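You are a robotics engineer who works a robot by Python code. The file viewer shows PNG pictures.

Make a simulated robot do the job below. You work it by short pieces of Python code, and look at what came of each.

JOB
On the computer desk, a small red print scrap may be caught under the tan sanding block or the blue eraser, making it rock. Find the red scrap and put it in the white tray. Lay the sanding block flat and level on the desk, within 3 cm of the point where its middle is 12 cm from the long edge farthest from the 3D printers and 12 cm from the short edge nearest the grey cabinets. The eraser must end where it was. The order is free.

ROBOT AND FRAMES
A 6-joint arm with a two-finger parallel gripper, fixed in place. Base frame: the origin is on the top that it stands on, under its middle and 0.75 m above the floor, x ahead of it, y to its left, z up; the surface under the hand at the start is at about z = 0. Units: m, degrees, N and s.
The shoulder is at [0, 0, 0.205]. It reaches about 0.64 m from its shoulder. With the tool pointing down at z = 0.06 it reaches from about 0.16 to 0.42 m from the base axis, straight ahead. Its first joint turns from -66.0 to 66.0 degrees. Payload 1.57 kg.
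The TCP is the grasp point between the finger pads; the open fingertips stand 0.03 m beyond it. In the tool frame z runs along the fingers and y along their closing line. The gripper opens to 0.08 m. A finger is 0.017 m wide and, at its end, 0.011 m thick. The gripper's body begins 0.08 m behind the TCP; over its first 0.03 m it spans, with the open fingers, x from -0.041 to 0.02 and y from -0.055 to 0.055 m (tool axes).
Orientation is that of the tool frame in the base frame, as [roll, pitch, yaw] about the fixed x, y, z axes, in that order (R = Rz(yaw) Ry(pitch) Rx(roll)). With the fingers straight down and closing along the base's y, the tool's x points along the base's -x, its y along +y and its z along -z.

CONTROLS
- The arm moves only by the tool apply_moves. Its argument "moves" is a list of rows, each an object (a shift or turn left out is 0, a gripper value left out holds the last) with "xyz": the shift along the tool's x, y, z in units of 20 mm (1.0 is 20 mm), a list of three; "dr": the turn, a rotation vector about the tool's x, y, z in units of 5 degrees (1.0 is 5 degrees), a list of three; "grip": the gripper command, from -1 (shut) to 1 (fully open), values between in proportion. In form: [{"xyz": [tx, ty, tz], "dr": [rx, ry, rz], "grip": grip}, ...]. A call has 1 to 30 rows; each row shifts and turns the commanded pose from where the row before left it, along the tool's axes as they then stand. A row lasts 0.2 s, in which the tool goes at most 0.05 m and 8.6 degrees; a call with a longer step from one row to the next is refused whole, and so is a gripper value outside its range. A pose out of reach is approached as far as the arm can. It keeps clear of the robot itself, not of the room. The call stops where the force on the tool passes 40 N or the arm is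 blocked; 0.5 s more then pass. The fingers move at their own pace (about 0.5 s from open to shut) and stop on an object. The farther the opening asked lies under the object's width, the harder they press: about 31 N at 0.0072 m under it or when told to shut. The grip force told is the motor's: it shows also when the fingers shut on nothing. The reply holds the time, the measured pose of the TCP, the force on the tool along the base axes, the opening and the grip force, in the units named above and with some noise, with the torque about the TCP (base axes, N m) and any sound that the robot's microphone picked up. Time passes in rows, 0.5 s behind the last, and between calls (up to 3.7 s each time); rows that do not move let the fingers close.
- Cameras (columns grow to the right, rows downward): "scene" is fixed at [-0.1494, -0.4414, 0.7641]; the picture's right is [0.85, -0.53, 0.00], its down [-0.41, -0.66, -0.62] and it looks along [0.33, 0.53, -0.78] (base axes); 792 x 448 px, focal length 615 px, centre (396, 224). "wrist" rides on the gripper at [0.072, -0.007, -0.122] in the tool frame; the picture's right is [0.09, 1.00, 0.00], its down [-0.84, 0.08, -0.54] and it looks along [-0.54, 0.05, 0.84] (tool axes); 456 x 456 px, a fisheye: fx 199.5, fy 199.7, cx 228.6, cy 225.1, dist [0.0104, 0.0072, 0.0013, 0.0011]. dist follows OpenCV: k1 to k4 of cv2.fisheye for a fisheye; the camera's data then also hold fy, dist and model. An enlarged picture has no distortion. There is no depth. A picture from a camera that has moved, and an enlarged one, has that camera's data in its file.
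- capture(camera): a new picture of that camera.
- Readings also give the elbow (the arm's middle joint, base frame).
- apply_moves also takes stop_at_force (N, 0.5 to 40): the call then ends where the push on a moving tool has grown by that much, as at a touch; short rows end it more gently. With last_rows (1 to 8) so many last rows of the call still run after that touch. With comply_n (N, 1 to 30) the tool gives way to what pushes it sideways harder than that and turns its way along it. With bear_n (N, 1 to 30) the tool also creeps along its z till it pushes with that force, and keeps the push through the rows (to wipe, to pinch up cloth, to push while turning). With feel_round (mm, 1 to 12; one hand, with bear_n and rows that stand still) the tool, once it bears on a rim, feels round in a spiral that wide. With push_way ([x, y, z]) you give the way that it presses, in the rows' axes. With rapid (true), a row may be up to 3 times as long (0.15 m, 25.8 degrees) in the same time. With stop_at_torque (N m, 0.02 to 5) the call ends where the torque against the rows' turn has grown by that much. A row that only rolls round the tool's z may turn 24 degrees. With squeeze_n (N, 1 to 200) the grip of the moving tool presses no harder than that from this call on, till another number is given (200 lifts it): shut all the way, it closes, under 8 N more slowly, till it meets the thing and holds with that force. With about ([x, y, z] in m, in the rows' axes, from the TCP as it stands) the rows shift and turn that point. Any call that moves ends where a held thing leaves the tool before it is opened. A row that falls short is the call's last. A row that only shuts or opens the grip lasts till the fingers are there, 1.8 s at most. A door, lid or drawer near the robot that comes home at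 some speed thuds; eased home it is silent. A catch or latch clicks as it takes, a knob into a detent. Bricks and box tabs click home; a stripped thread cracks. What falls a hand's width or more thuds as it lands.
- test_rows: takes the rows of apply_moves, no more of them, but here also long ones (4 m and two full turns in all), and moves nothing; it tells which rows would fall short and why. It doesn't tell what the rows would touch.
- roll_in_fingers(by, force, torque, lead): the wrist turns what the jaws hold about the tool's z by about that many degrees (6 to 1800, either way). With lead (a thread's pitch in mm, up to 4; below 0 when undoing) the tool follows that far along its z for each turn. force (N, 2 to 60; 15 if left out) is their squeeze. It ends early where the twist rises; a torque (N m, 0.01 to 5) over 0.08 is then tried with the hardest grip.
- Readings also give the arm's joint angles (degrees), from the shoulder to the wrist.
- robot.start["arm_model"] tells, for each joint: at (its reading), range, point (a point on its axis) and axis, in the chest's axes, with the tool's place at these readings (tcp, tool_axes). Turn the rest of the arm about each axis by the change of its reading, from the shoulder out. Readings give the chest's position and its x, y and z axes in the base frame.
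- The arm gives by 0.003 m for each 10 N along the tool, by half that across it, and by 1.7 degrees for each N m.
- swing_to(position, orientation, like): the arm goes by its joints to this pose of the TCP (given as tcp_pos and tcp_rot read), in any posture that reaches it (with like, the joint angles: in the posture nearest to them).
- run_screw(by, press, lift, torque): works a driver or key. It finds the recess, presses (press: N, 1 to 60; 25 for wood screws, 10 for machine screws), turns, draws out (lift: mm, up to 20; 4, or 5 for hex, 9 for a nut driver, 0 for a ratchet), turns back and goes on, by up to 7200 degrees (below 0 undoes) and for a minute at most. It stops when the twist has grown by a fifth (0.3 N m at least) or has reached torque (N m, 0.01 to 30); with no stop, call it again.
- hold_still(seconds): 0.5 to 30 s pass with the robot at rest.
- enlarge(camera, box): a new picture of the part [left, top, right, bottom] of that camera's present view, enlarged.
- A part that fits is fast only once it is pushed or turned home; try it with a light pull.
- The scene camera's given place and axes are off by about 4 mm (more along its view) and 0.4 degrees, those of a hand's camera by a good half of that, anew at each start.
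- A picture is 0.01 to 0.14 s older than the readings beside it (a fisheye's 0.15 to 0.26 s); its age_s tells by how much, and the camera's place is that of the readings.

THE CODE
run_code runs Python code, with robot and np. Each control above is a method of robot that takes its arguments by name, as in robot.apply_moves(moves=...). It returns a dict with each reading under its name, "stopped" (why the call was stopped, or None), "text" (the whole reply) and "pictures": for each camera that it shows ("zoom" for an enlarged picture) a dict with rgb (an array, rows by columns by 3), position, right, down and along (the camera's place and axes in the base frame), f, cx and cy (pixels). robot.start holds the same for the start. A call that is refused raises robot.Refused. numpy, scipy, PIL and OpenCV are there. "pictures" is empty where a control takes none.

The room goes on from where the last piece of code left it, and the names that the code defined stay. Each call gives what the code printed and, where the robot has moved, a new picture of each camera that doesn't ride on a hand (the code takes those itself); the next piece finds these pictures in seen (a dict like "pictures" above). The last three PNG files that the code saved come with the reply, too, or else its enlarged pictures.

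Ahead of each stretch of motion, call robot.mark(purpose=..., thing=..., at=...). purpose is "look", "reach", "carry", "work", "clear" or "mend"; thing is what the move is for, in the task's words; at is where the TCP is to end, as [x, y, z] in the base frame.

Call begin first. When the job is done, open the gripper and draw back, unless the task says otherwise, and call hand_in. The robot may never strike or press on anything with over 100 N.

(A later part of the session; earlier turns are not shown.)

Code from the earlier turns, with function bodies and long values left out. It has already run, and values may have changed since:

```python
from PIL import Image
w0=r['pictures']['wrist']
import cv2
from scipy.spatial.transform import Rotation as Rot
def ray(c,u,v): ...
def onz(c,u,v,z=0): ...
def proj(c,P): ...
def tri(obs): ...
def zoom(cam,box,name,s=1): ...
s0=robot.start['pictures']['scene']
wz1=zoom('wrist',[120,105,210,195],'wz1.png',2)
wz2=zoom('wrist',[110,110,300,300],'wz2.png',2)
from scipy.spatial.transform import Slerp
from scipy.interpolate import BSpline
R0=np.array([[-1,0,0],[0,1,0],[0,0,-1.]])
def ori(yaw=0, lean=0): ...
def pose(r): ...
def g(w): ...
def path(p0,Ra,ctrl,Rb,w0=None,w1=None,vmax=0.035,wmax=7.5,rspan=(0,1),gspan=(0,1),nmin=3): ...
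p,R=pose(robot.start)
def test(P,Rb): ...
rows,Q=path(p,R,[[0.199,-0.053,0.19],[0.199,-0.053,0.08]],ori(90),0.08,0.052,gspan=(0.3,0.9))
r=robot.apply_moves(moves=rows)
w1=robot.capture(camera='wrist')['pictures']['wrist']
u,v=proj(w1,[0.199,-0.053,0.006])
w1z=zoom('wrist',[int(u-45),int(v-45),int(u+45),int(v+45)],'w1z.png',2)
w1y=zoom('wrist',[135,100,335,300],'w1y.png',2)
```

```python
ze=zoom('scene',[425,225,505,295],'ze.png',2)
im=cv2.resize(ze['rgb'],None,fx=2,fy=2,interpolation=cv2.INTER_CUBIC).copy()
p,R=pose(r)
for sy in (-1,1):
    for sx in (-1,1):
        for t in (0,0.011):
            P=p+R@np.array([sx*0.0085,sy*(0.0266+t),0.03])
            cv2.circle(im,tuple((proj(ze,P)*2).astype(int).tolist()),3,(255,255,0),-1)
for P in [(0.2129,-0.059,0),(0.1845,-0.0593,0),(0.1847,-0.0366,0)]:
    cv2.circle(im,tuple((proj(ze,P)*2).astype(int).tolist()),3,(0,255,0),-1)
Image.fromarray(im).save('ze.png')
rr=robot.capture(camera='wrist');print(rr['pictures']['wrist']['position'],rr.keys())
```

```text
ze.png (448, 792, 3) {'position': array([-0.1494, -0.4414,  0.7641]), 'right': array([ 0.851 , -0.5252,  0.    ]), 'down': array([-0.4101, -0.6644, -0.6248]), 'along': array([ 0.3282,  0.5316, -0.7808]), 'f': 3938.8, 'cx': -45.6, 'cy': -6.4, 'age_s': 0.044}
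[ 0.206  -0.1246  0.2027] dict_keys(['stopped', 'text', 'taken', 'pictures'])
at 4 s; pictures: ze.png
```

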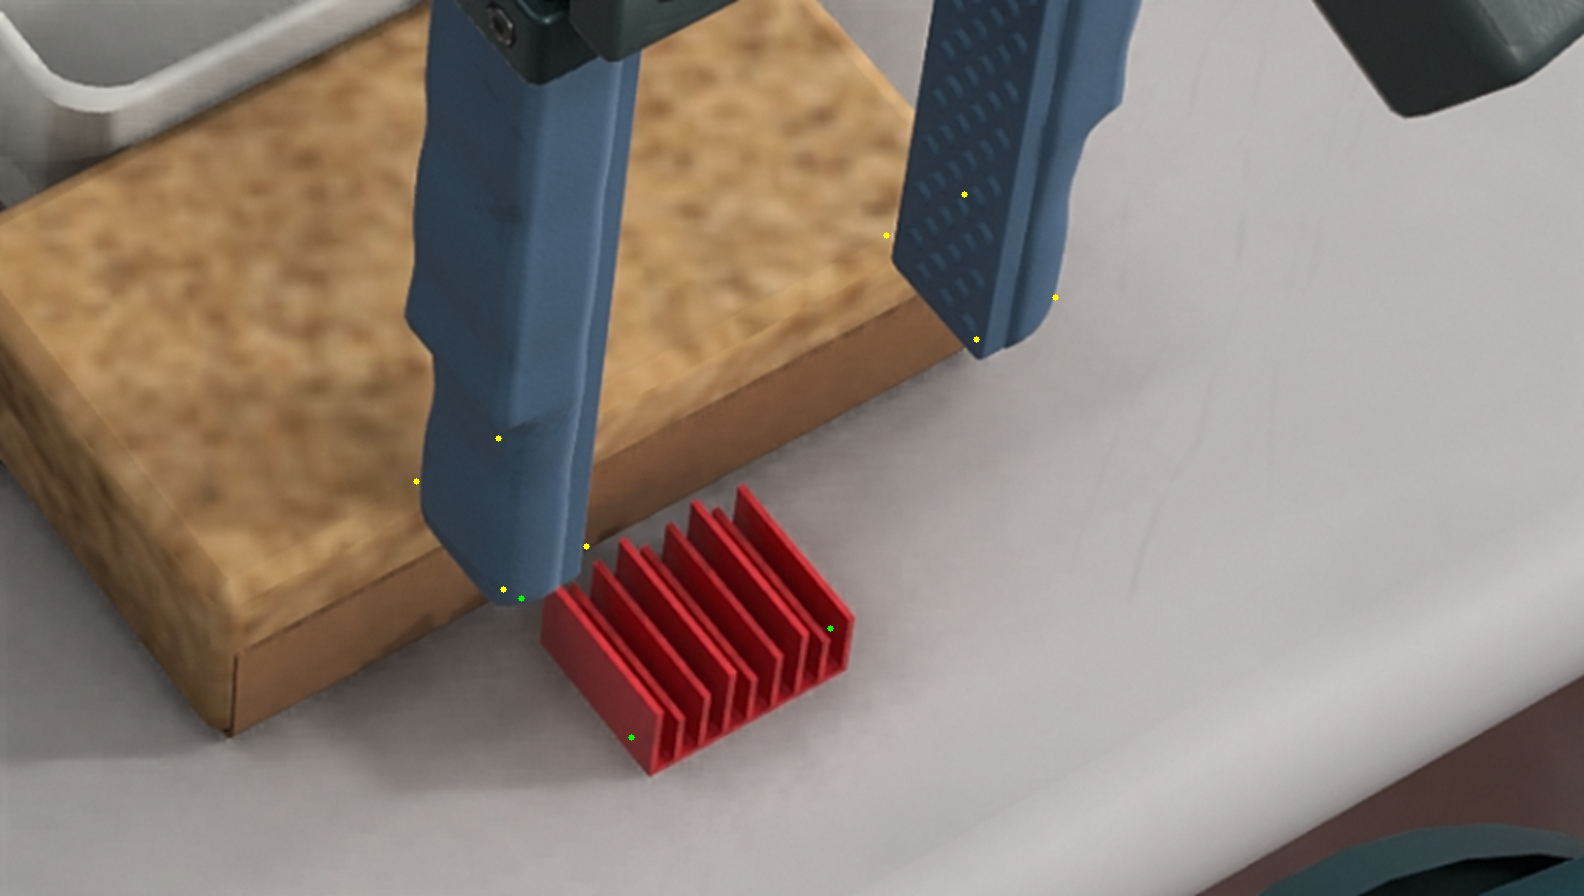

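```python
cp=np.array([0.199,-0.053,0.08]);cR=ori(90)
rows,Q=path(cp,cR,[[0.199,-0.0495,0.033]],cR,vmax=0.016)
r=robot.apply_moves(moves=rows);print(r['text'])
cp=Q[-1]
if r['stopped'] is None and abs(r['tcp_pos'][2]-0.033)<0.003:
    r=robot.apply_moves(moves=[{'grip':-1}],squeeze_n=12);print(r['text'])
w2=robot.capture(camera='wrist')['pictures']['wrist']
Image.fromarray(w2['rgb']).resize((912,912),Image.LANCZOS).save('w2.png')
w2z=zoom('wrist',[160,140,310,290],'w2z.png',2)
ze=zoom('scene',[415,230,505,305],'ze.png')
```

```text
time: 5.2
tcp_pos: [0.1989, -0.0516, 0.0353]
tcp_rot: [179.9, 0.0, -89.8]
contact_force: [-1.1, -0.2, 0.0]
torque: [-0.03, -0.01, 0.0]
grip_width: 0.0532
grasp_force: 0.0
joint angles: [3.4, 19.1, 0.0, 134.9, 0.3, 26.2, -93.9]
elbow: [0.096, -0.005, 0.4142]
joints allow a turn about the tool's z of: [260.0, -80.0]
chest position: [-0.0011, -0.0011, 0.2047]
chest axes: [[1.0, 0.0, 0.0], [0.0, 1.0, 0.0], [0.0, 0.0, 1.0]]
time: 7.0
tcp_pos: [0.1988, -0.0517, 0.0349]
tcp_rot: [179.9, 0.0, -89.8]
contact_force: [1.3, -0.3, 0.7]
mean force: [-0.13, 0.07, -0.06]
torque: [0.0, 0.0, -0.01]
grip_width: 0.0272
grasp_force: 12.6
joint angles: [3.4, 19.2, 0.0, 134.9, 0.3, 26.1, -93.9]
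elbow: [0.096, -0.005, 0.4142]
joints allow a turn about the tool's z of: [260.0, -80.0]
chest position: [-0.0011, -0.0011, 0.2047]
chest axes: [[1.0, 0.0, 0.0], [0.0, 1.0, 0.0], [0.0, 0.0, 1.0]]
w2z.png (456, 456, 3) {'position': array([ 0.2057, -0.1233,  0.1566]), 'right': array([-0.9954, -0.0956,  0.0029]), 'down': array([-0.0787,  0.8354,  0.5439]), 'along': array([-0.0544,  0.5412, -0.8392]), 'f': 542.0, 'cx': 206.3, 'cy': 261.5, 'age_s': 0.182}
ze.png (448, 792, 3) {'position': array([-0.1494, -0.4414,  0.7641]), 'right': array([ 0.851 , -0.5252,  0.    ]), 'down': array([-0.4101, -0.6644, -0.6248]), 'along': array([ 0.3282,  0.5316, -0.7808]), 'f': 3676.2, 'cx': 13.7, 'cy': -35.8, 'age_s': 0.027}
at 7 s; pictures: scene, w2.png, w2z.png, ze.png
```

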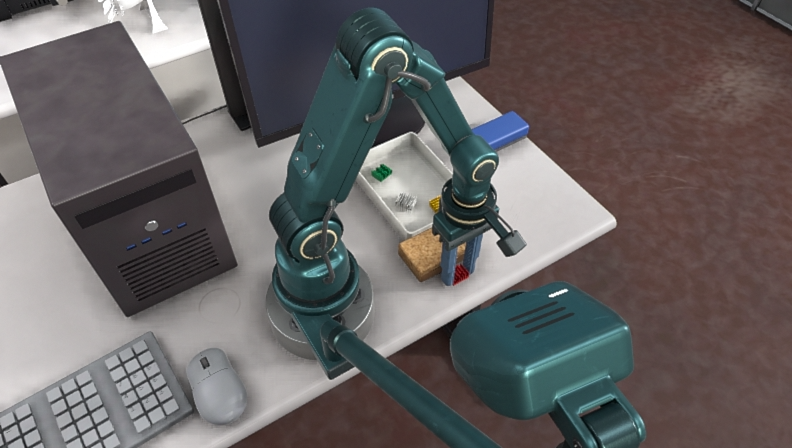

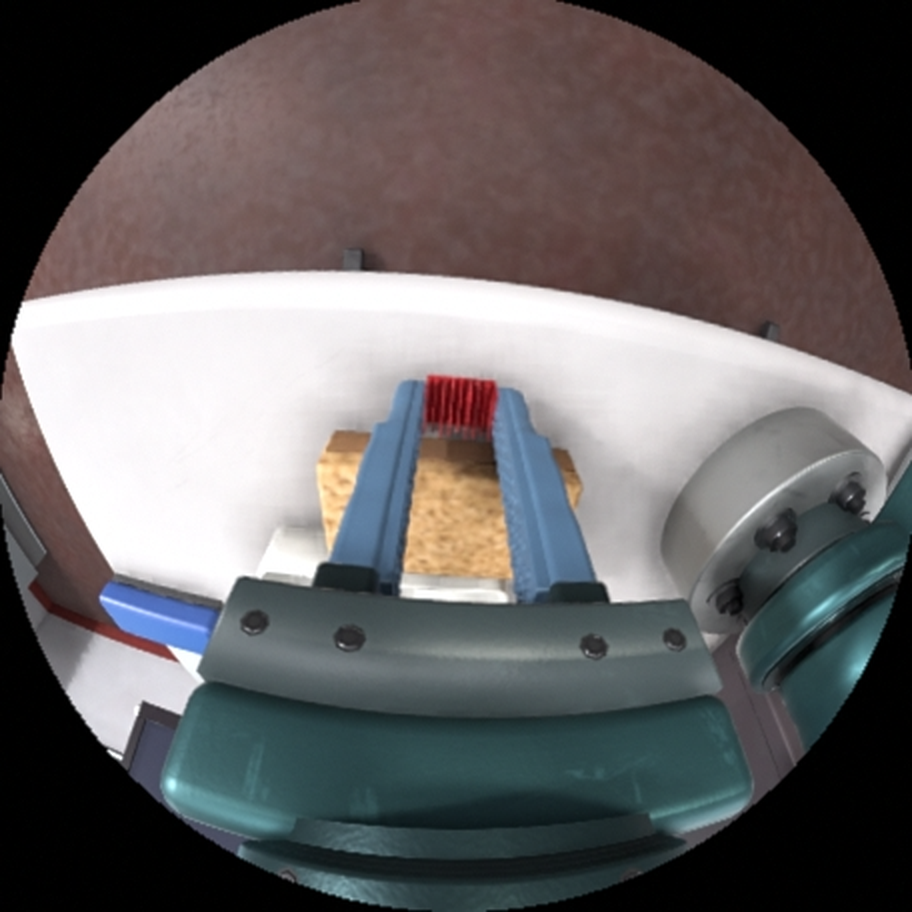

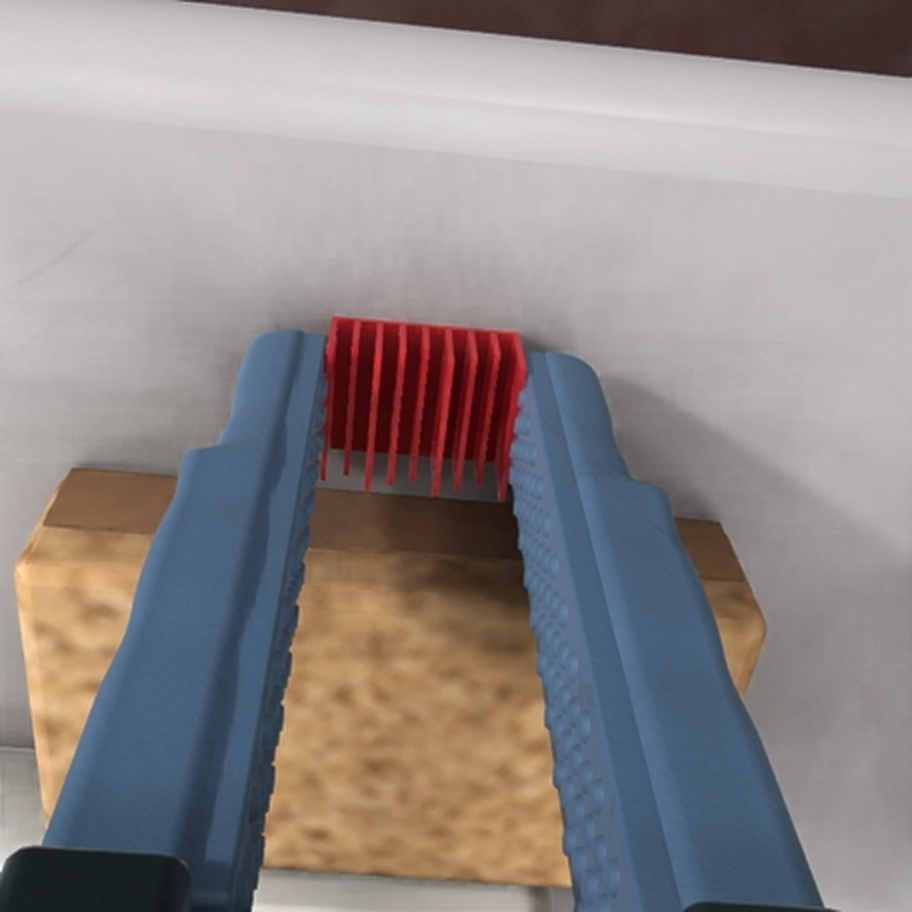

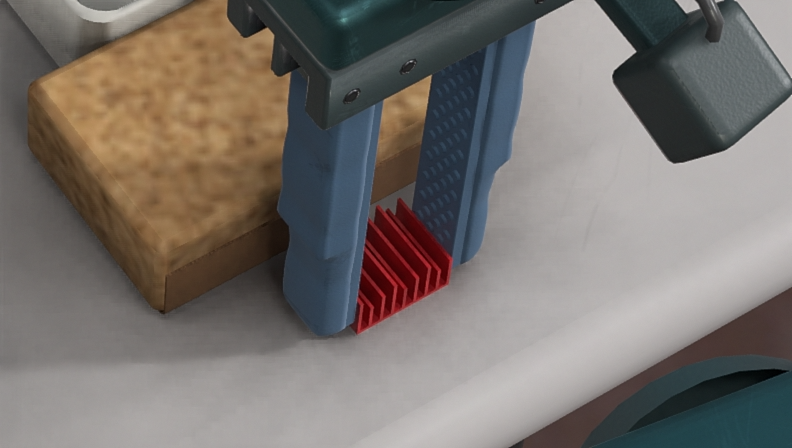

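```python
robot.mark(purpose='carry',thing='red scrap',at=[0.26,0.145,0.038])
cp,_=pose(r)
rows,Q=path(cp,cR,[[0.199,-0.052,0.115],[0.26,0.145,0.115],[0.26,0.145,0.041]],ori(0),vmax=0.028,rspan=(0.15,0.88))
print(len(rows),Q,robot.test_rows(moves=rows)['text'])
r=robot.apply_moves(moves=rows);print(r['text'])
cp=Q[-1];cR=ori(0)
w3=robot.capture(camera='wrist')['pictures']['wrist']
Image.fromarray(w3['rgb']).resize((912,912),Image.LANCZOS).save('w3.png')
w3z=zoom('wrist',[160,140,310,290],'w3z.png',2)
ze=zoom('scene',[370,130,480,220],'ze.png')
```

```text
21 [[ 0.1988 -0.0517  0.0349]
 [ 0.1988 -0.0517  0.0365]
 [ 0.1989 -0.0516  0.0412]
 [ 0.1991 -0.0509  0.0491]
 [ 0.1998 -0.0489  0.06  ]
 [ 0.2013 -0.0442  0.0734]
 [ 0.2042 -0.0348  0.0877]
 [ 0.2088 -0.0201  0.1001]
 [ 0.2142 -0.0027  0.1081]
 [ 0.22    0.0158  0.1127]
 [ 0.2259  0.0348  0.1147]
 [ 0.2318  0.0539  0.1149]
 [ 0.2377  0.0729  0.1135]
 [ 0.2435  0.0916  0.1098]
 [ 0.249   0.1096  0.1031]
 [ 0.2539  0.1254  0.0923]
 [ 0.2572  0.136   0.079 ]
 [ 0.2589  0.1416  0.066 ]
 [ 0.2597  0.144   0.0552]
 [ 0.2599  0.1448  0.0473]
 [ 0.26    0.145   0.0426]
 [ 0.26    0.145   0.041 ]] every row is in reach
time: 11.6
tcp_pos: [0.26, 0.1453, 0.0417]
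tcp_rot: [180.0, -0.3, 179.8]
contact_force: [0.7, 0.3, 0.2]
torque: [0.01, -0.01, 0.0]
grip_width: 0.0272
grasp_force: 12.5
joint angles: [-37.1, 34.2, 0.0, 102.5, 0.2, 43.5, 37.0]
elbow: [0.1185, 0.0886, 0.381]
joints allow a turn about the tool's z of: [130.0, -210.0]
chest position: [-0.0011, -0.0011, 0.2047]
chest axes: [[1.0, 0.0, 0.0], [0.0, 1.0, 0.0], [0.0, 0.0, 1.0]]
w3z.png (456, 456, 3) {'position': array([0.1884, 0.1428, 0.1635]), 'right': array([-0.0908,  0.9959,  0.0014]), 'down': array([0.8402, 0.0758, 0.537 ]), 'along': array([ 0.5347,  0.0499, -0.8435]), 'f': 542.0, 'cx': 206.3, 'cy': 261.5, 'age_s': 0.175}
ze.png (448, 792, 3) {'position': array([-0.1494, -0.4414,  0.7641]), 'right': array([ 0.851 , -0.5252,  0.    ]), 'down': array([-0.4101, -0.6644, -0.6248]), 'along': array([ 0.3282,  0.5316, -0.7808]), 'f': 3063.5, 'cx': 251.6, 'cy': 467.9, 'age_s': 0.052}
at 12 s; pictures: scene, w3.png, w3z.png, ze.png
```

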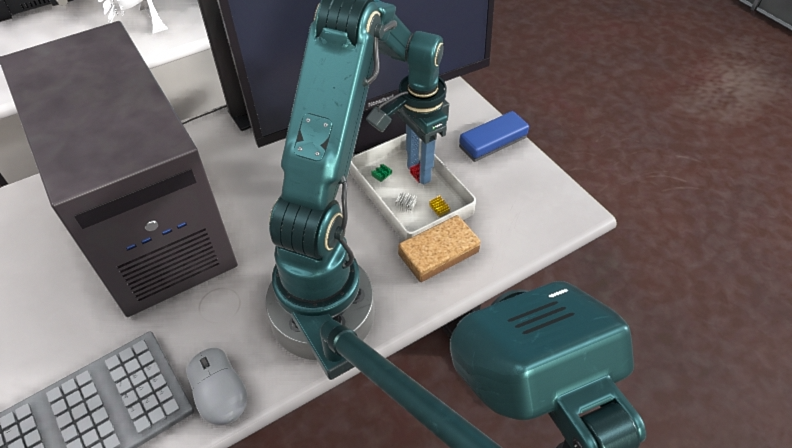

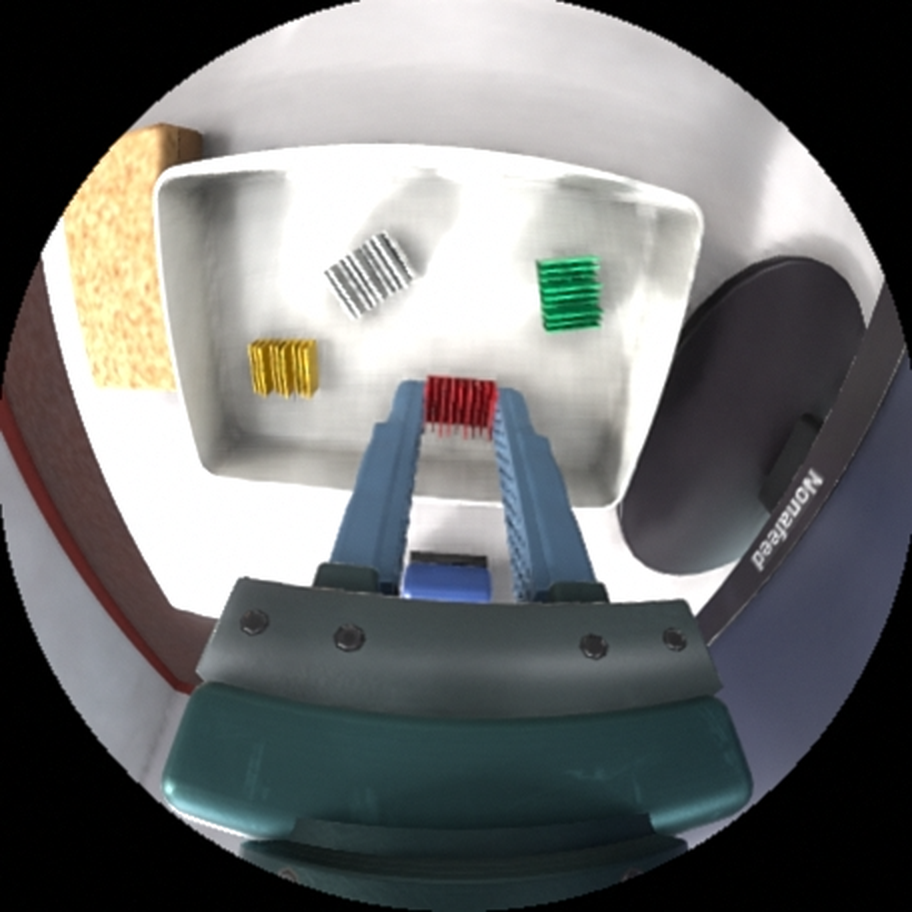

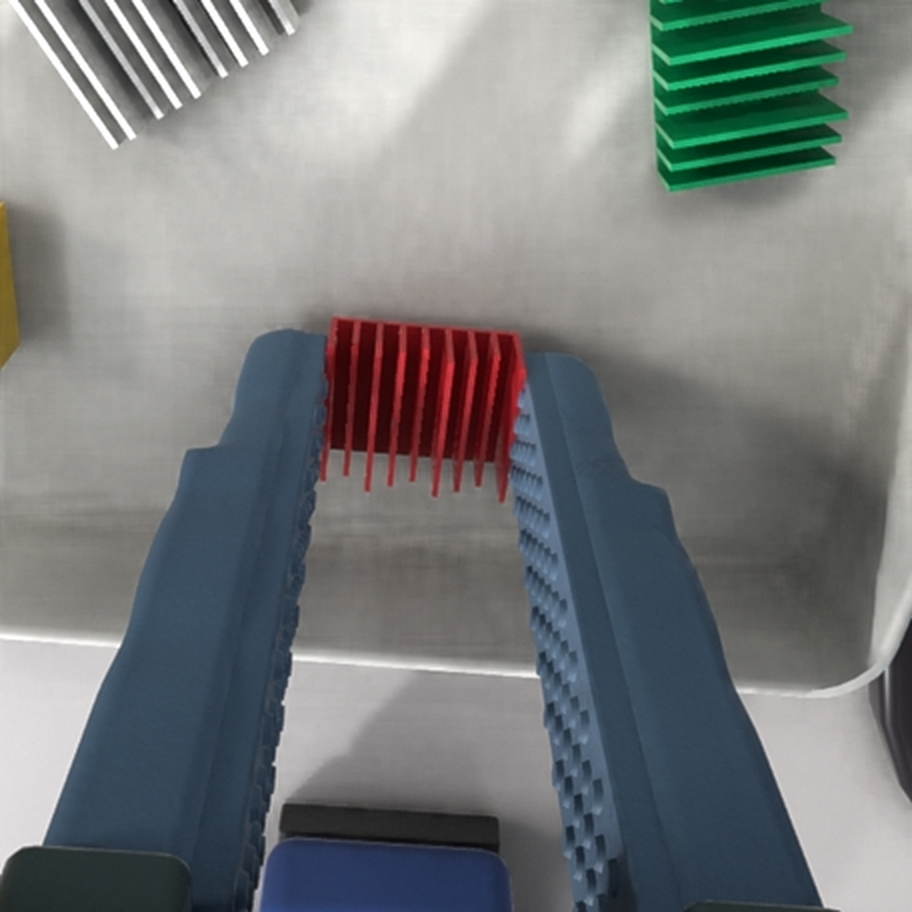

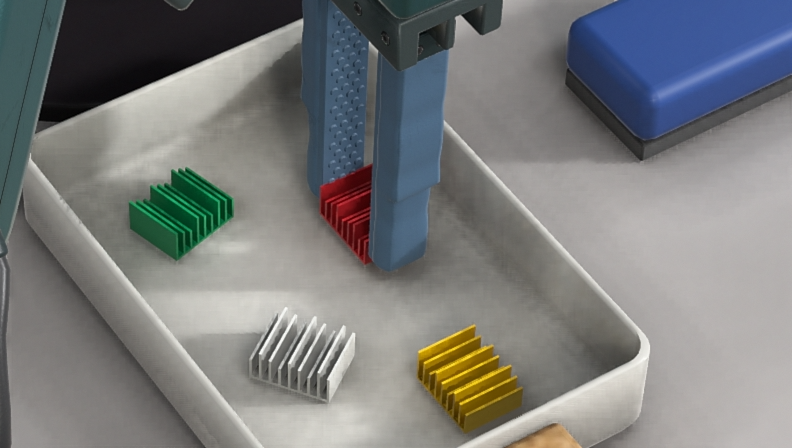

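```python
r=robot.apply_moves(moves=[{'xyz':[0,0,0.12]},{'xyz':[0,0,0.10]}],stop_at_force=3);print(r['text'])
robot.mark(purpose='clear',thing='red scrap',at=[0.26,0.145,0.038])
r=robot.apply_moves(moves=[{'grip':g(0.046)}]);print(r['text'])
w4=robot.capture(camera='wrist')['pictures']['wrist']
w4z=zoom('wrist',[55,50,125,120],'w4z.png',2)
w4y=zoom('wrist',[160,140,310,290],'w4y.png',1)
zf=zoom('scene',[385,205,495,295],'zf.png',2)
```

```text
time: 12.7
tcp_pos: [0.2612, 0.1455, 0.0386]
tcp_rot: [179.9, -0.2, 179.8]
contact_force: [0.6, 0.1, 0.6]
torque: [0.03, -0.01, 0.0]
grip_width: 0.0272
grasp_force: 11.9
joint angles: [-37.1, 34.7, 0.0, 102.6, 0.3, 42.9, 36.9]
elbow: [0.1198, 0.0903, 0.3752]
joints allow a turn about the tool's z of: [130.0, -210.0]
chest position: [-0.0011, -0.0011, 0.2047]
chest axes: [[1.0, 0.0, 0.0], [0.0, 1.0, 0.0], [0.0, 0.0, 1.0]]
stopped in row 2: the force on the tool changed by as much as was asked; the commanded pose now lies on the row's line, as far along as the tool got
time: 13.3
tcp_pos: [0.2612, 0.1454, 0.0385]
tcp_rot: [179.9, -0.2, 179.8]
contact_force: [0.5, 0.5, 0.3]
mean force: [0.11, 0.15, -0.08]
torque: [-0.04, 0.0, 0.01]
grip_width: 0.0465
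grasp_force: 0.0
joint angles: [-37.1, 34.7, 0.0, 102.6, 0.3, 42.9, 36.9]
elbow: [0.1198, 0.0903, 0.3752]
joints allow a turn about the tool's z of: [130.0, -210.0]
chest position: [-0.0011, -0.0011, 0.2047]
chest axes: [[1.0, 0.0, 0.0], [0.0, 1.0, 0.0], [0.0, 0.0, 1.0]]
w4z.png (456, 456, 3) {'position': array([0.1879, 0.142 , 0.1609]), 'right': array([-0.0922,  0.9958,  0.0009]), 'down': array([0.8384, 0.0771, 0.5395]), 'along': array([ 0.5371,  0.0505, -0.8421]), 'f': 301.6, 'cx': 646.6, 'cy': 646.6, 'age_s': 0.171}
w4y.png (456, 456, 3) {'position': array([0.1879, 0.142 , 0.1609]), 'right': array([-0.0922,  0.9958,  0.0009]), 'down': array([0.8384, 0.0771, 0.5395]), 'along': array([ 0.5371,  0.0505, -0.8421]), 'f': 542.0, 'cx': 206.3, 'cy': 261.5, 'age_s': 0.171}
zf.png (448, 792, 3) {'position': array([-0.1494, -0.4414,  0.7641]), 'right': array([ 0.851 , -0.5252,  0.    ]), 'down': array([-0.4101, -0.6644, -0.6248]), 'along': array([ 0.3282,  0.5316, -0.7808]), 'f': 3063.5, 'cx': 177.0, 'cy': 94.6, 'age_s': 0.049}
at 13 s; pictures: scene, w4z.png, w4y.png, zf.png
```

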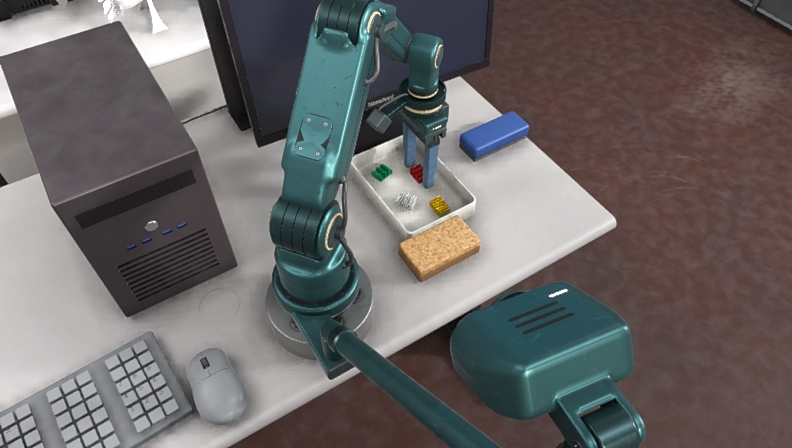

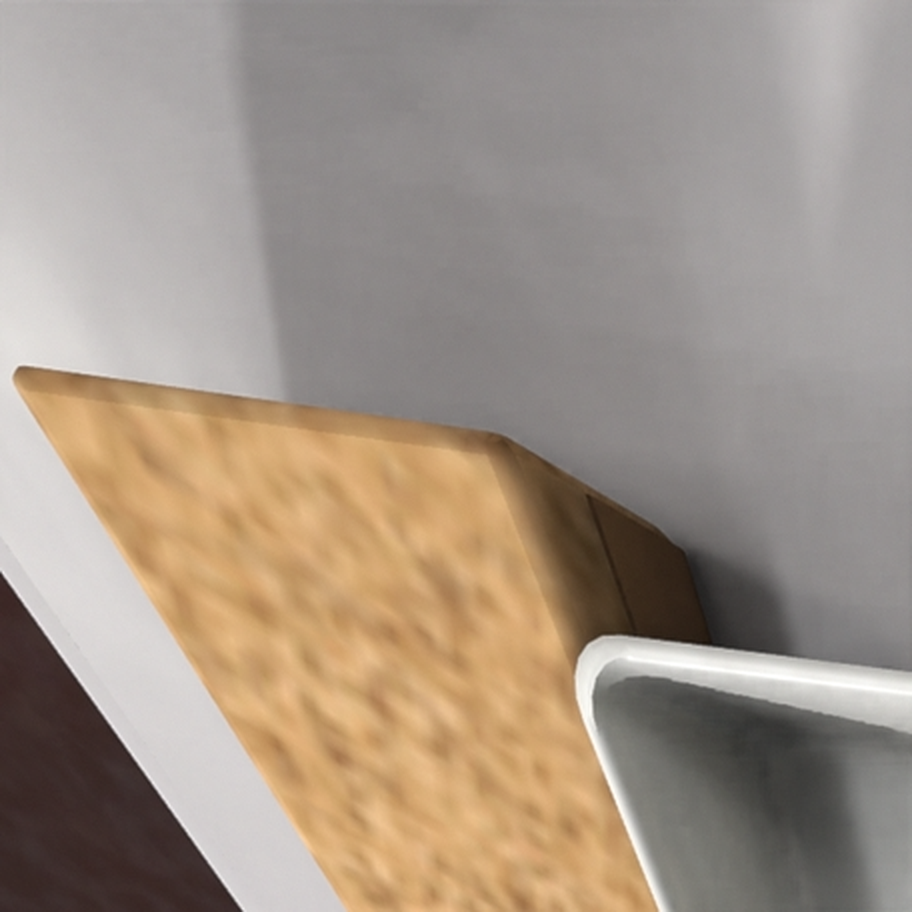

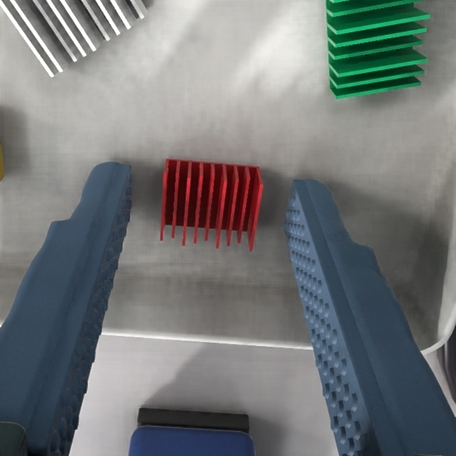

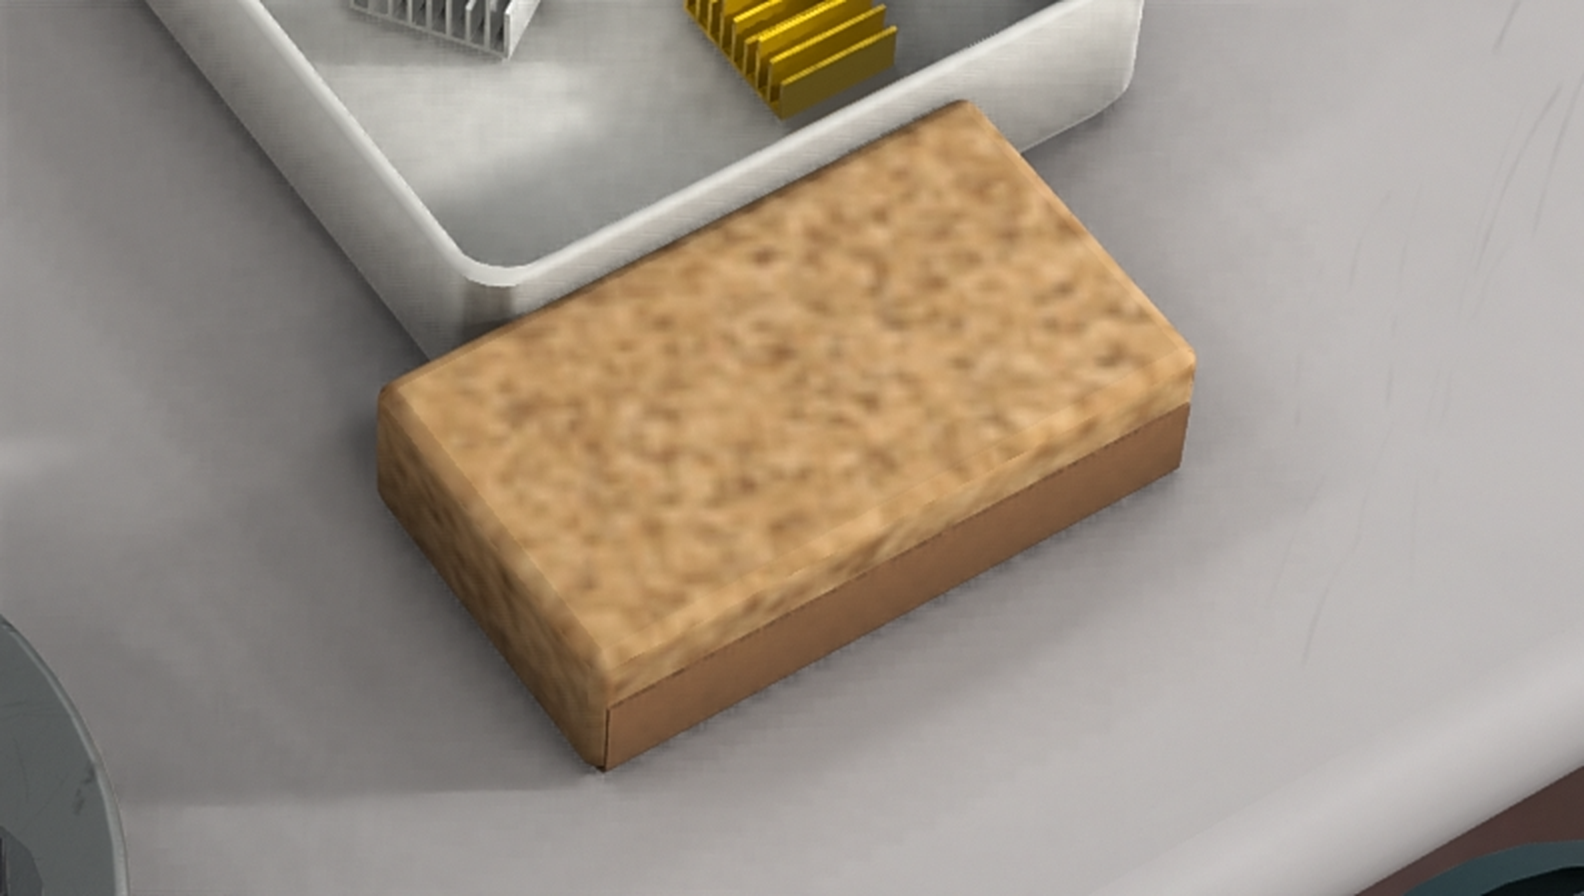

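```python
print('block bottom far-left',onz(w4z,685/2,551/2))
for z in (0.025,0.028): print('top',z,onz(w4z,500/2,433/2,z),onz(w4z,17/2,368/2,z))
for z in (0.032,0.035): print('rim',z,[onz(w4z,a/2,b/2,z) for a,b in [(620,635),(910,671),(585,720),(660,911)]])
print('block front', [onz(w2z,a/2,b/2) for a,b in [(72,468),(720,522)]])
# scene camera, shifted to agree with the close wrist view
off=onz(w2z,720/2,522/2)-onz(zf,605/2,770/2);print(off)
print('scene block',[onz(zf,a/2,b/2)+off for a,b in [(605,770),(1179,466),(379,497)]])
print('scene tray base',[onz(zf,a/2,b/2)+off for a,b in [(428,358),(145,0),(1025,152),(1105,108),(1131,82)]])
p,R=pose(r)
def tcp_for(tip,Rb): return np.array(tip)-Rb[:,2]*0.03
for l in (0,2,3,4,5,6,8,12,20):
    Rb=ori(0,l); t=np.tan(np.radians(l))
    tip=[0.152-0.03*t,0.002,0.005]
    print(l,tip,end=' ');test(tcp_for(tip,Rb),Rb)
for l in (0,2,3,4,5,6):
    Rb=ori(0,l); t=np.tan(np.radians(l))
    tip=[0.152-0.025*t,0.002,0.010]
    print(l,tip,end=' ');test(tcp_for(tip,Rb),Rb)
```

```text
block bottom far-left [0.145 0.03  0.   ]
top 0.025 [0.1426 0.0266 0.025 ] [ 0.1429 -0.0348  0.025 ]
top 0.028 [0.1436 0.0292 0.028 ] [ 0.1439 -0.0309  0.028 ]
rim 0.032 [array([0.1632, 0.0389, 0.032 ]), array([0.1631, 0.081 , 0.032 ]), array([0.1735, 0.0287, 0.032 ]), array([0.1991, 0.0285, 0.032 ])]
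rim 0.035 [array([0.1637, 0.0413, 0.035 ]), array([0.1637, 0.0825, 0.035 ]), array([0.1738, 0.0313, 0.035 ]), array([0.1988, 0.0311, 0.035 ])]
block front [array([ 0.253 , -0.0279,  0.    ]), array([ 0.1429, -0.0275,  0.    ])]
[-0.0026  0.0072  0.    ]
scene block [array([ 0.1429, -0.0275,  0.    ]), array([ 0.2487, -0.0272,  0.    ]), array([0.1406, 0.0325, 0.    ])]
scene tray base [array([0.1613, 0.0512, 0.    ]), array([0.1609, 0.1378, 0.    ]), array([0.2648, 0.036 , 0.    ]), array([0.2811, 0.0367, 0.    ]), array([0.288 , 0.0389, 0.    ])]
0 [np.float64(0.152), 0.002, 0.005] [0.152 0.002 0.035] would fall short: row 5, 6 (row 5: joint 3 at its end (1 is at the shoulder); short by 0.014 m and 0.0 degrees; no clear posture reaches the last pose from here; it does with the tool turned by [-15.0, 0.0, 0.0] degrees about the base axes)
2 [np.float64(0.15095237691524757), 0.002, 0.005] [0.152 0.002 0.035] would fall short: row 6 (row 6: joint 3 at its end (1 is at the shoulder); short by 0.014 m and 0.0 degrees; no clear posture reaches the last pose from here; it does with the tool turned by [-15.0, 0.0, 1.0] degrees about the base axes)
3 [np.float64(0.15042776662150875), 0.002, 0.005] [0.152 0.002 0.035] would fall short: row 6 (row 6: joint 3 at its end (1 is at the shoulder); short by 0.01 m and 0.0 degrees; no clear posture reaches the last pose from here; it does with the tool turned by [-15.0, 0.0, 1.0] degrees about the base axes)
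4 [np.float64(0.14990219564169469), 0.002, 0.005] [0.152  0.002  0.0349] every row is in reach
5 [np.float64(0.14937534009422226), 0.002, 0.005] [0.152  0.002  0.0349] every row is in reach
6 [np.float64(0.1488468729420297), 0.002, 0.005] [0.152  0.002  0.0348] every row is in reach
8 [np.float64(0.14778377495892825), 0.002, 0.005] [0.152  0.002  0.0347] every row is in reach
12 [np.float64(0.14562330314989932), 0.002, 0.005] [0.1519 0.002  0.0343] every row is in reach
20 [np.float64(0.14108089297201393), 0.002, 0.005] [0.1513 0.002  0.0332] every row is in reach
0 [np.float64(0.152), 0.002, 0.01] [0.152 0.002 0.04 ] would fall short: row 5, 6 (row 5: joint 3 at its end (1 is at the shoulder); short by 0.013 m and 0.0 degrees; no clear posture reaches the last pose from here; it does with the tool turned by [-15.0, 0.0, 0.0] degrees about the base axes)
2 [np.float64(0.1511269807627063), 0.002, 0.01] [0.1522 0.002  0.04  ] would fall short: row 6 (row 6: joint 3 at its end (1 is at the shoulder); short by 0.013 m and 0.0 degrees; no clear posture reaches the last pose from here; it does with the tool turned by [-15.0, 0.0, 1.0] degrees about the base axes)
3 [np.float64(0.15068980551792396), 0.002, 0.01] [0.1523 0.002  0.04  ] would fall short: row 6 (row 6: joint 3 at its end (1 is at the shoulder); short by 0.008 m and 0.0 degrees; no clear posture reaches the last pose from here; it does with the tool turned by [-15.0, 0.0, 1.0] degrees about the base axes)
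4 [np.float64(0.15025182970141224), 0.002, 0.01] [0.1523 0.002  0.0399] every row is in reach
5 [np.float64(0.1498127834118519), 0.002, 0.01] [0.1524 0.002  0.0399] every row is in reach
6 [np.float64(0.1493723941183581), 0.002, 0.01] [0.1525 0.002  0.0398] every row is in reach
at 13 s; pictures: scene
```

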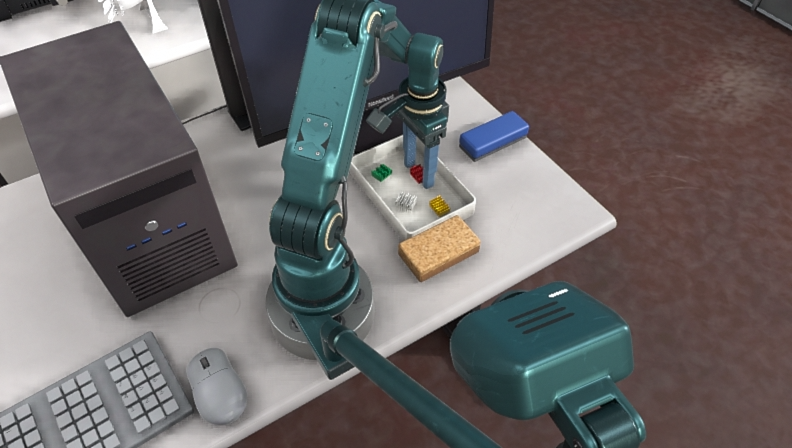

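```python
Rg=ori(0,6)
robot.mark(purpose='reach',thing='sanding block',at=[0.152,0.0015,0.035])
cp,_=pose(r)
rows,Q=path(cp,cR,[[0.261,0.145,0.125],[0.152,0.0015,0.125],[0.152,0.0015,0.078]],Rg,0.046,0.08,vmax=0.03,rspan=(0.25,0.95),gspan=(0.4,0.85))
t=robot.test_rows(moves=rows)['text'];print(len(rows),Q,t)
if t.startswith('every'):
    r=robot.apply_moves(moves=rows,squeeze_n=200);print(r['text'])
    cp=Q[-1];cR=Rg
    w5=robot.capture(camera='wrist')['pictures']['wrist']
    Image.fromarray(w5['rgb']).resize((912,912),Image.LANCZOS).save('w5.png')
    w5z=zoom('wrist',[155,130,305,280],'w5z.png',2)
    zg=zoom('scene',[350,170,500,290],'zg.png',2)
```

```text
13 [[0.2612 0.1454 0.0385]
 [0.2612 0.1454 0.0421]
 [0.2608 0.1448 0.053 ]
 [0.2588 0.1421 0.0707]
 [0.2524 0.1338 0.0936]
 [0.24   0.1174 0.1126]
 [0.224  0.0963 0.1223]
 [0.2071 0.074  0.125 ]
 [0.19   0.0515 0.1237]
 [0.1733 0.0295 0.1184]
 [0.1598 0.0117 0.1068]
 [0.1535 0.0034 0.0922]
 [0.1521 0.0016 0.0816]
 [0.152  0.0015 0.078 ]] every row is in reach
time: 16.5
tcp_pos: [0.1505, 0.0017, 0.077]
tcp_rot: [-180.0, -6.0, 179.8]
contact_force: [0.6, 0.4, 0.3]
torque: [0.0, 0.0, -0.01]
grip_width: 0.0796
grasp_force: 0.1
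joint angles: [-14.0, 3.0, 0.0, 140.2, 2.4, 42.6, 12.4]
elbow: [0.0332, 0.0108, 0.4288]
joints allow a turn about the tool's z of: [160.0, -180.0]
chest position: [-0.0011, -0.0011, 0.2047]
chest axes: [[1.0, 0.0, 0.0], [0.0, 1.0, 0.0], [0.0, 0.0, 1.0]]
w5z.png (456, 456, 3) {'position': array([ 0.092 , -0.0033,  0.2051]), 'right': array([-0.0878,  0.9961,  0.0124]), 'down': array([0.8885, 0.0726, 0.453 ]), 'along': array([ 0.4503,  0.0507, -0.8914]), 'f': 533.9, 'cx': 223.1, 'cy': 293.5, 'age_s': 0.167}
zg.png (448, 792, 3) {'position': array([-0.1494, -0.4414,  0.7641]), 'right': array([ 0.851 , -0.5252,  0.    ]), 'down': array([-0.4101, -0.6644, -0.6248]), 'along': array([ 0.3282,  0.5316, -0.7808]), 'f': 2297.6, 'cx': 287.7, 'cy': 201.6, 'age_s': 0.045}
at 17 s; pictures: scene, w5.png, w5z.png, zg.png
```

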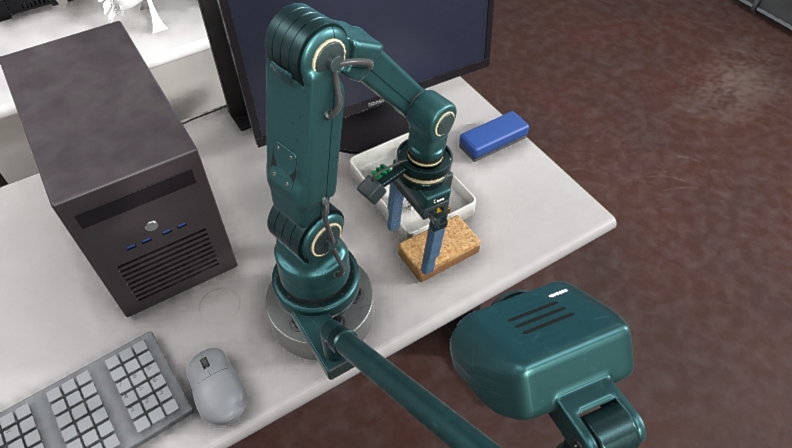

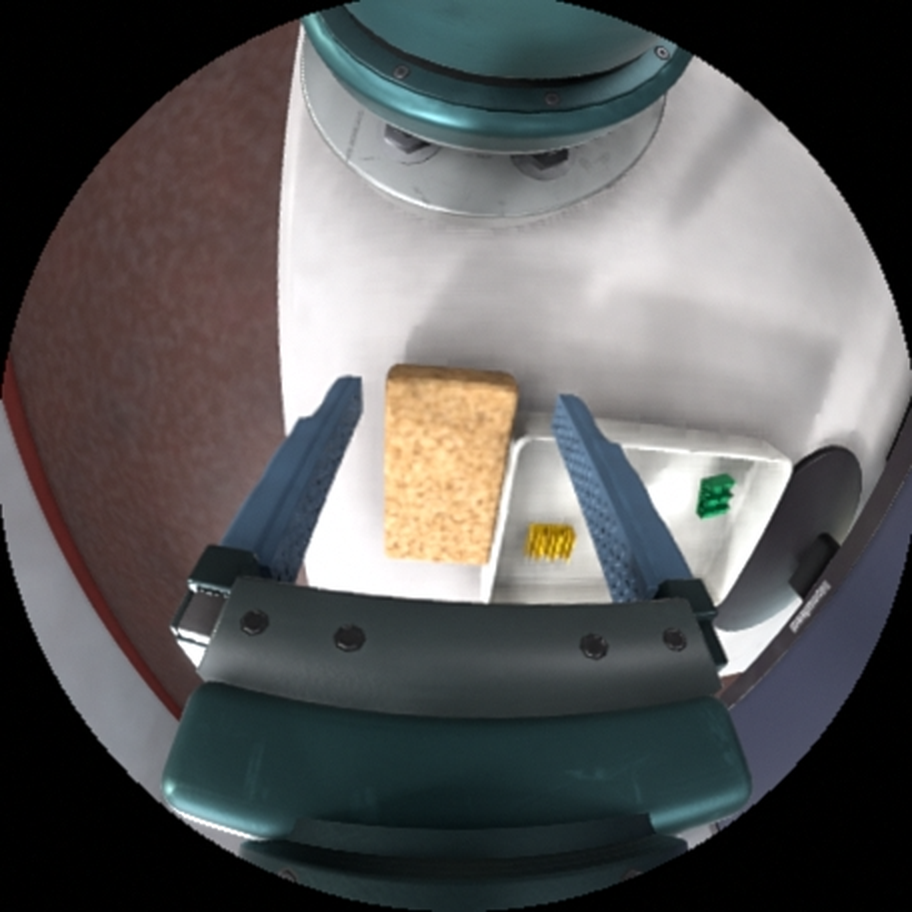

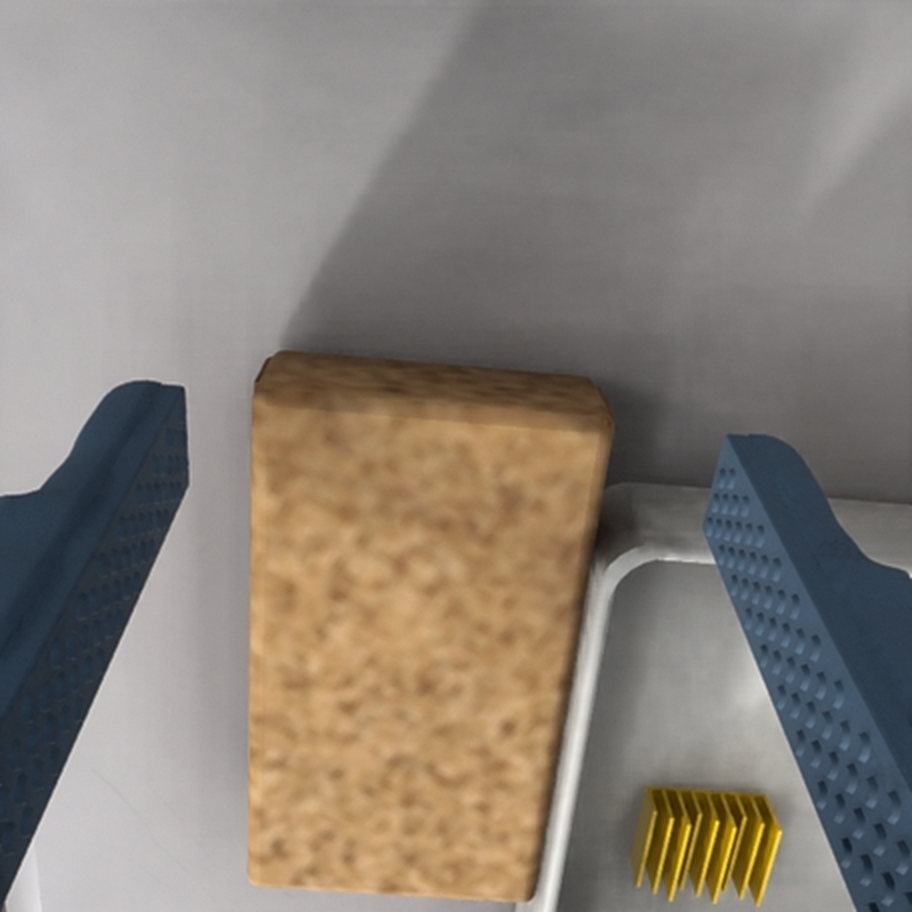

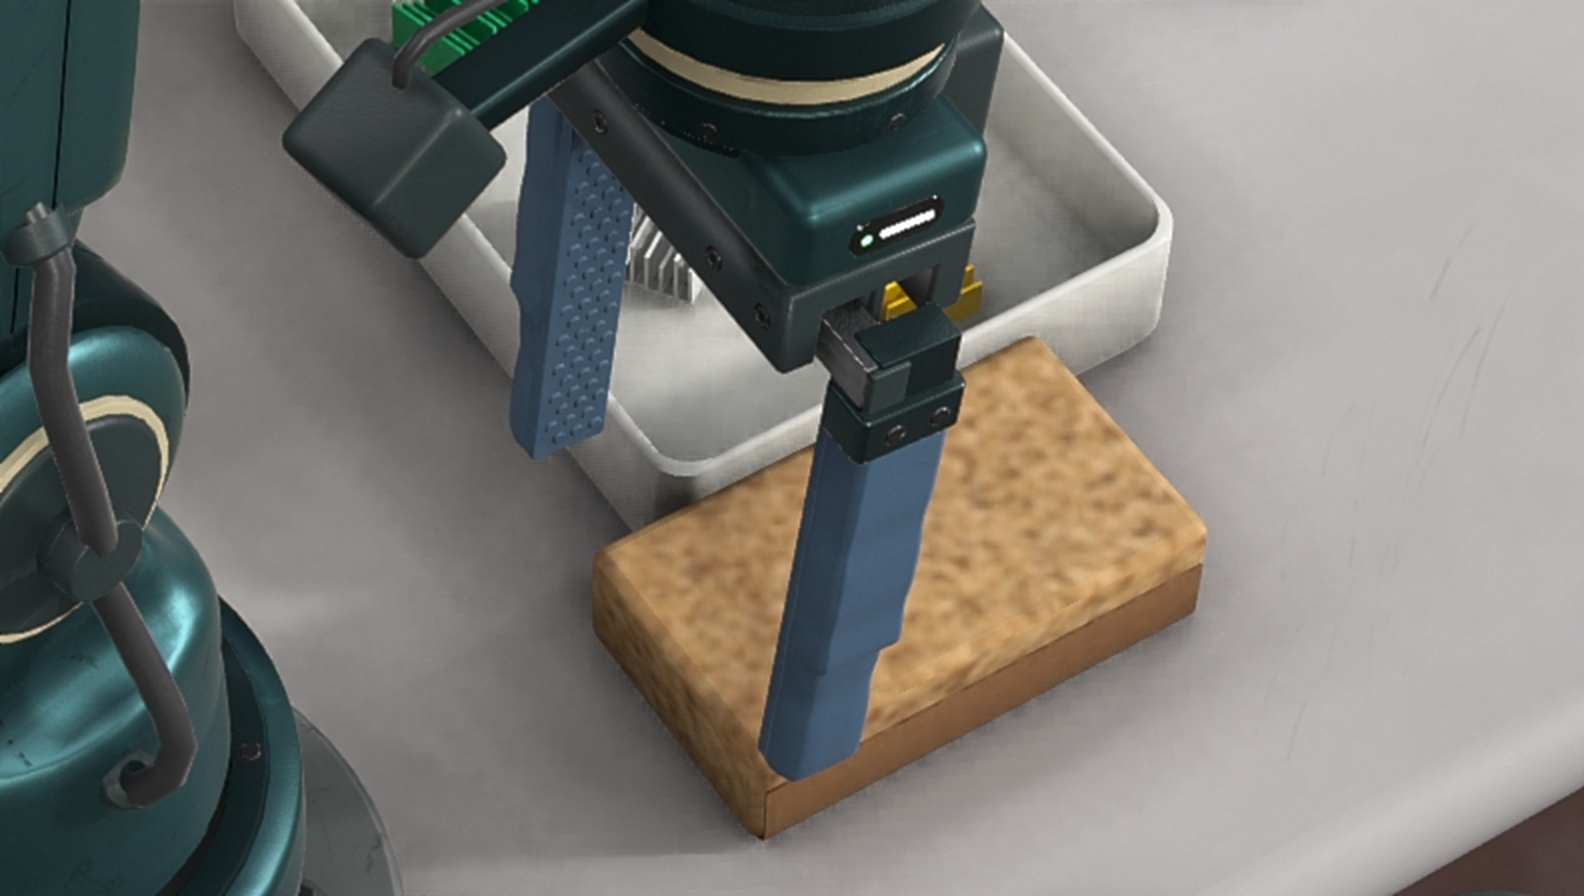

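```python
print('block bottom',[onz(w5z,a/2,b/2,0.002) for a,b in [(275,352),(595,379)]])
print('block top',[onz(w5z,a/2,b/2,0.026) for a,b in [(252,400),(612,432),(247,884),(535,901)]])
print('tray base',[onz(w5z,a/2,b/2,0.0) for a,b in [(630,482),(905,502)]])
print('tray rim',[onz(w5z,a/2,b/2,0.035) for a,b in [(655,545),(705,549),(594,600),(539,890)]])
print('tips',[onz(w5z,a/2,b/2,z) for a,b,z in [(185,387,0.048),(727,435,0.048),(189,484,0.0463),(704,527,0.0463)]])
rows,Q=path(cp,cR,[[0.152,0.0015,0.035]],cR,vmax=0.012)
print(len(rows),robot.test_rows(moves=rows)['text'])
```

```text
block bottom [array([ 0.147 , -0.0289,  0.002 ]), array([0.147 , 0.0331, 0.002 ])]
block top [array([ 0.1492, -0.0297,  0.026 ]), array([0.1497, 0.0332, 0.026 ]), array([ 0.2585, -0.0301,  0.026 ]), array([0.2586, 0.0333, 0.026 ])]
tray base [array([0.1684, 0.0439, 0.    ]), array([0.168 , 0.1019, 0.    ])]
tray rim [array([0.1667, 0.0422, 0.035 ]), array([0.1667, 0.0511, 0.035 ]), array([0.1784, 0.0331, 0.035 ]), array([0.2471, 0.032 , 0.035 ])]
tips [array([ 0.141 , -0.0364,  0.048 ]), array([0.1416, 0.0466, 0.048 ]), array([ 0.1573, -0.0365,  0.0463]), array([0.1579, 0.0466, 0.0463])]
6 every row is in reach
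at 17 s; pictures: scene
```

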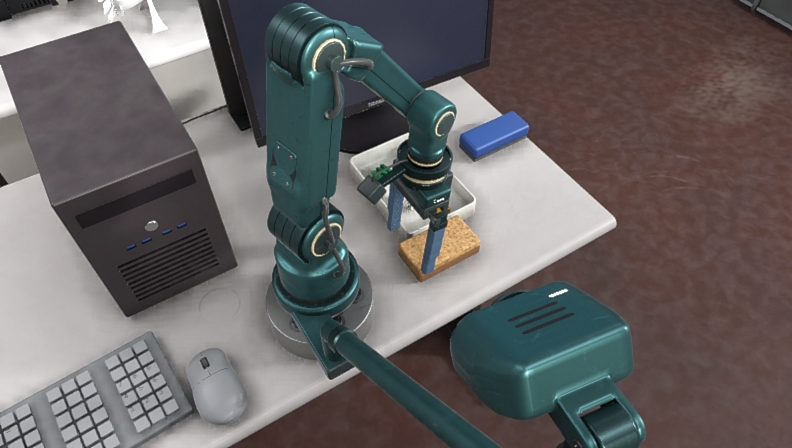

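```python
robot.mark(purpose='reach',thing='sanding block',at=[0.153,-0.002,0.035])
rows,Q=path(cp,cR,[[0.1532,-0.002,0.0345]],cR,vmax=0.012)
r=robot.apply_moves(moves=rows);print(r['text'])
cp=Q[-1]
if r['stopped'] is None and abs(r['tcp_pos'][2]-0.035)<0.003 and np.linalg.norm(r['contact_force'])<3:
    r=robot.apply_moves(moves=[{'grip':-1}]);print(r['text'])
w6=robot.capture(camera='wrist')['pictures']['wrist']
w6z=zoom('wrist',[145,140,315,310],'w6z.png',2)
zg=zoom('scene',[350,170,500,290],'zg.png',2)
```

```text
time: 18.3
tcp_pos: [0.1516, -0.0007, 0.0326]
tcp_rot: [-180.0, -6.0, 179.8]
contact_force: [0.3, -0.6, 0.7]
torque: [0.02, -0.04, 0.01]
grip_width: 0.0796
grasp_force: 0.0
joint angles: [-13.1, 14.6, 0.0, 144.2, 3.3, 27.0, 10.3]
elbow: [0.0806, 0.0181, 0.4176]
joints allow a turn about the tool's z of: [160.0, -180.0]
chest position: [-0.0011, -0.0011, 0.2047]
chest axes: [[1.0, 0.0, 0.0], [0.0, 1.0, 0.0], [0.0, 0.0, 1.0]]
time: 19.3
tcp_pos: [0.1515, -0.0009, 0.0327]
tcp_rot: [-180.0, -6.0, 179.8]
contact_force: [0.6, 0.6, 0.4]
mean force: [0.12, -0.22, 0.05]
torque: [0.01, 0.0, 0.01]
grip_width: 0.0611
grasp_force: 30.9
joint angles: [-13.1, 14.6, 0.0, 144.2, 3.2, 27.0, 10.3]
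elbow: [0.0806, 0.0181, 0.4176]
joints allow a turn about the tool's z of: [160.0, -180.0]
chest position: [-0.0011, -0.0011, 0.2047]
chest axes: [[1.0, 0.0, 0.0], [0.0, 1.0, 0.0], [0.0, 0.0, 1.0]]
w6z.png (456, 456, 3) {'position': array([ 0.0929, -0.0054,  0.1625]), 'right': array([-0.0892,  0.9959,  0.0125]), 'down': array([0.8886, 0.0739, 0.4527]), 'along': array([ 0.4501,  0.0515, -0.8916]), 'f': 471.3, 'cx': 223.5, 'cy': 228.1, 'age_s': 0.173}
zg.png (448, 792, 3) {'position': array([-0.1494, -0.4414,  0.7641]), 'right': array([ 0.851 , -0.5252,  0.    ]), 'down': array([-0.4101, -0.6644, -0.6248]), 'along': array([ 0.3282,  0.5316, -0.7808]), 'f': 2297.6, 'cx': 287.7, 'cy': 201.6, 'age_s': 0.051}
at 19 s; pictures: scene, w6z.png, zg.png
```

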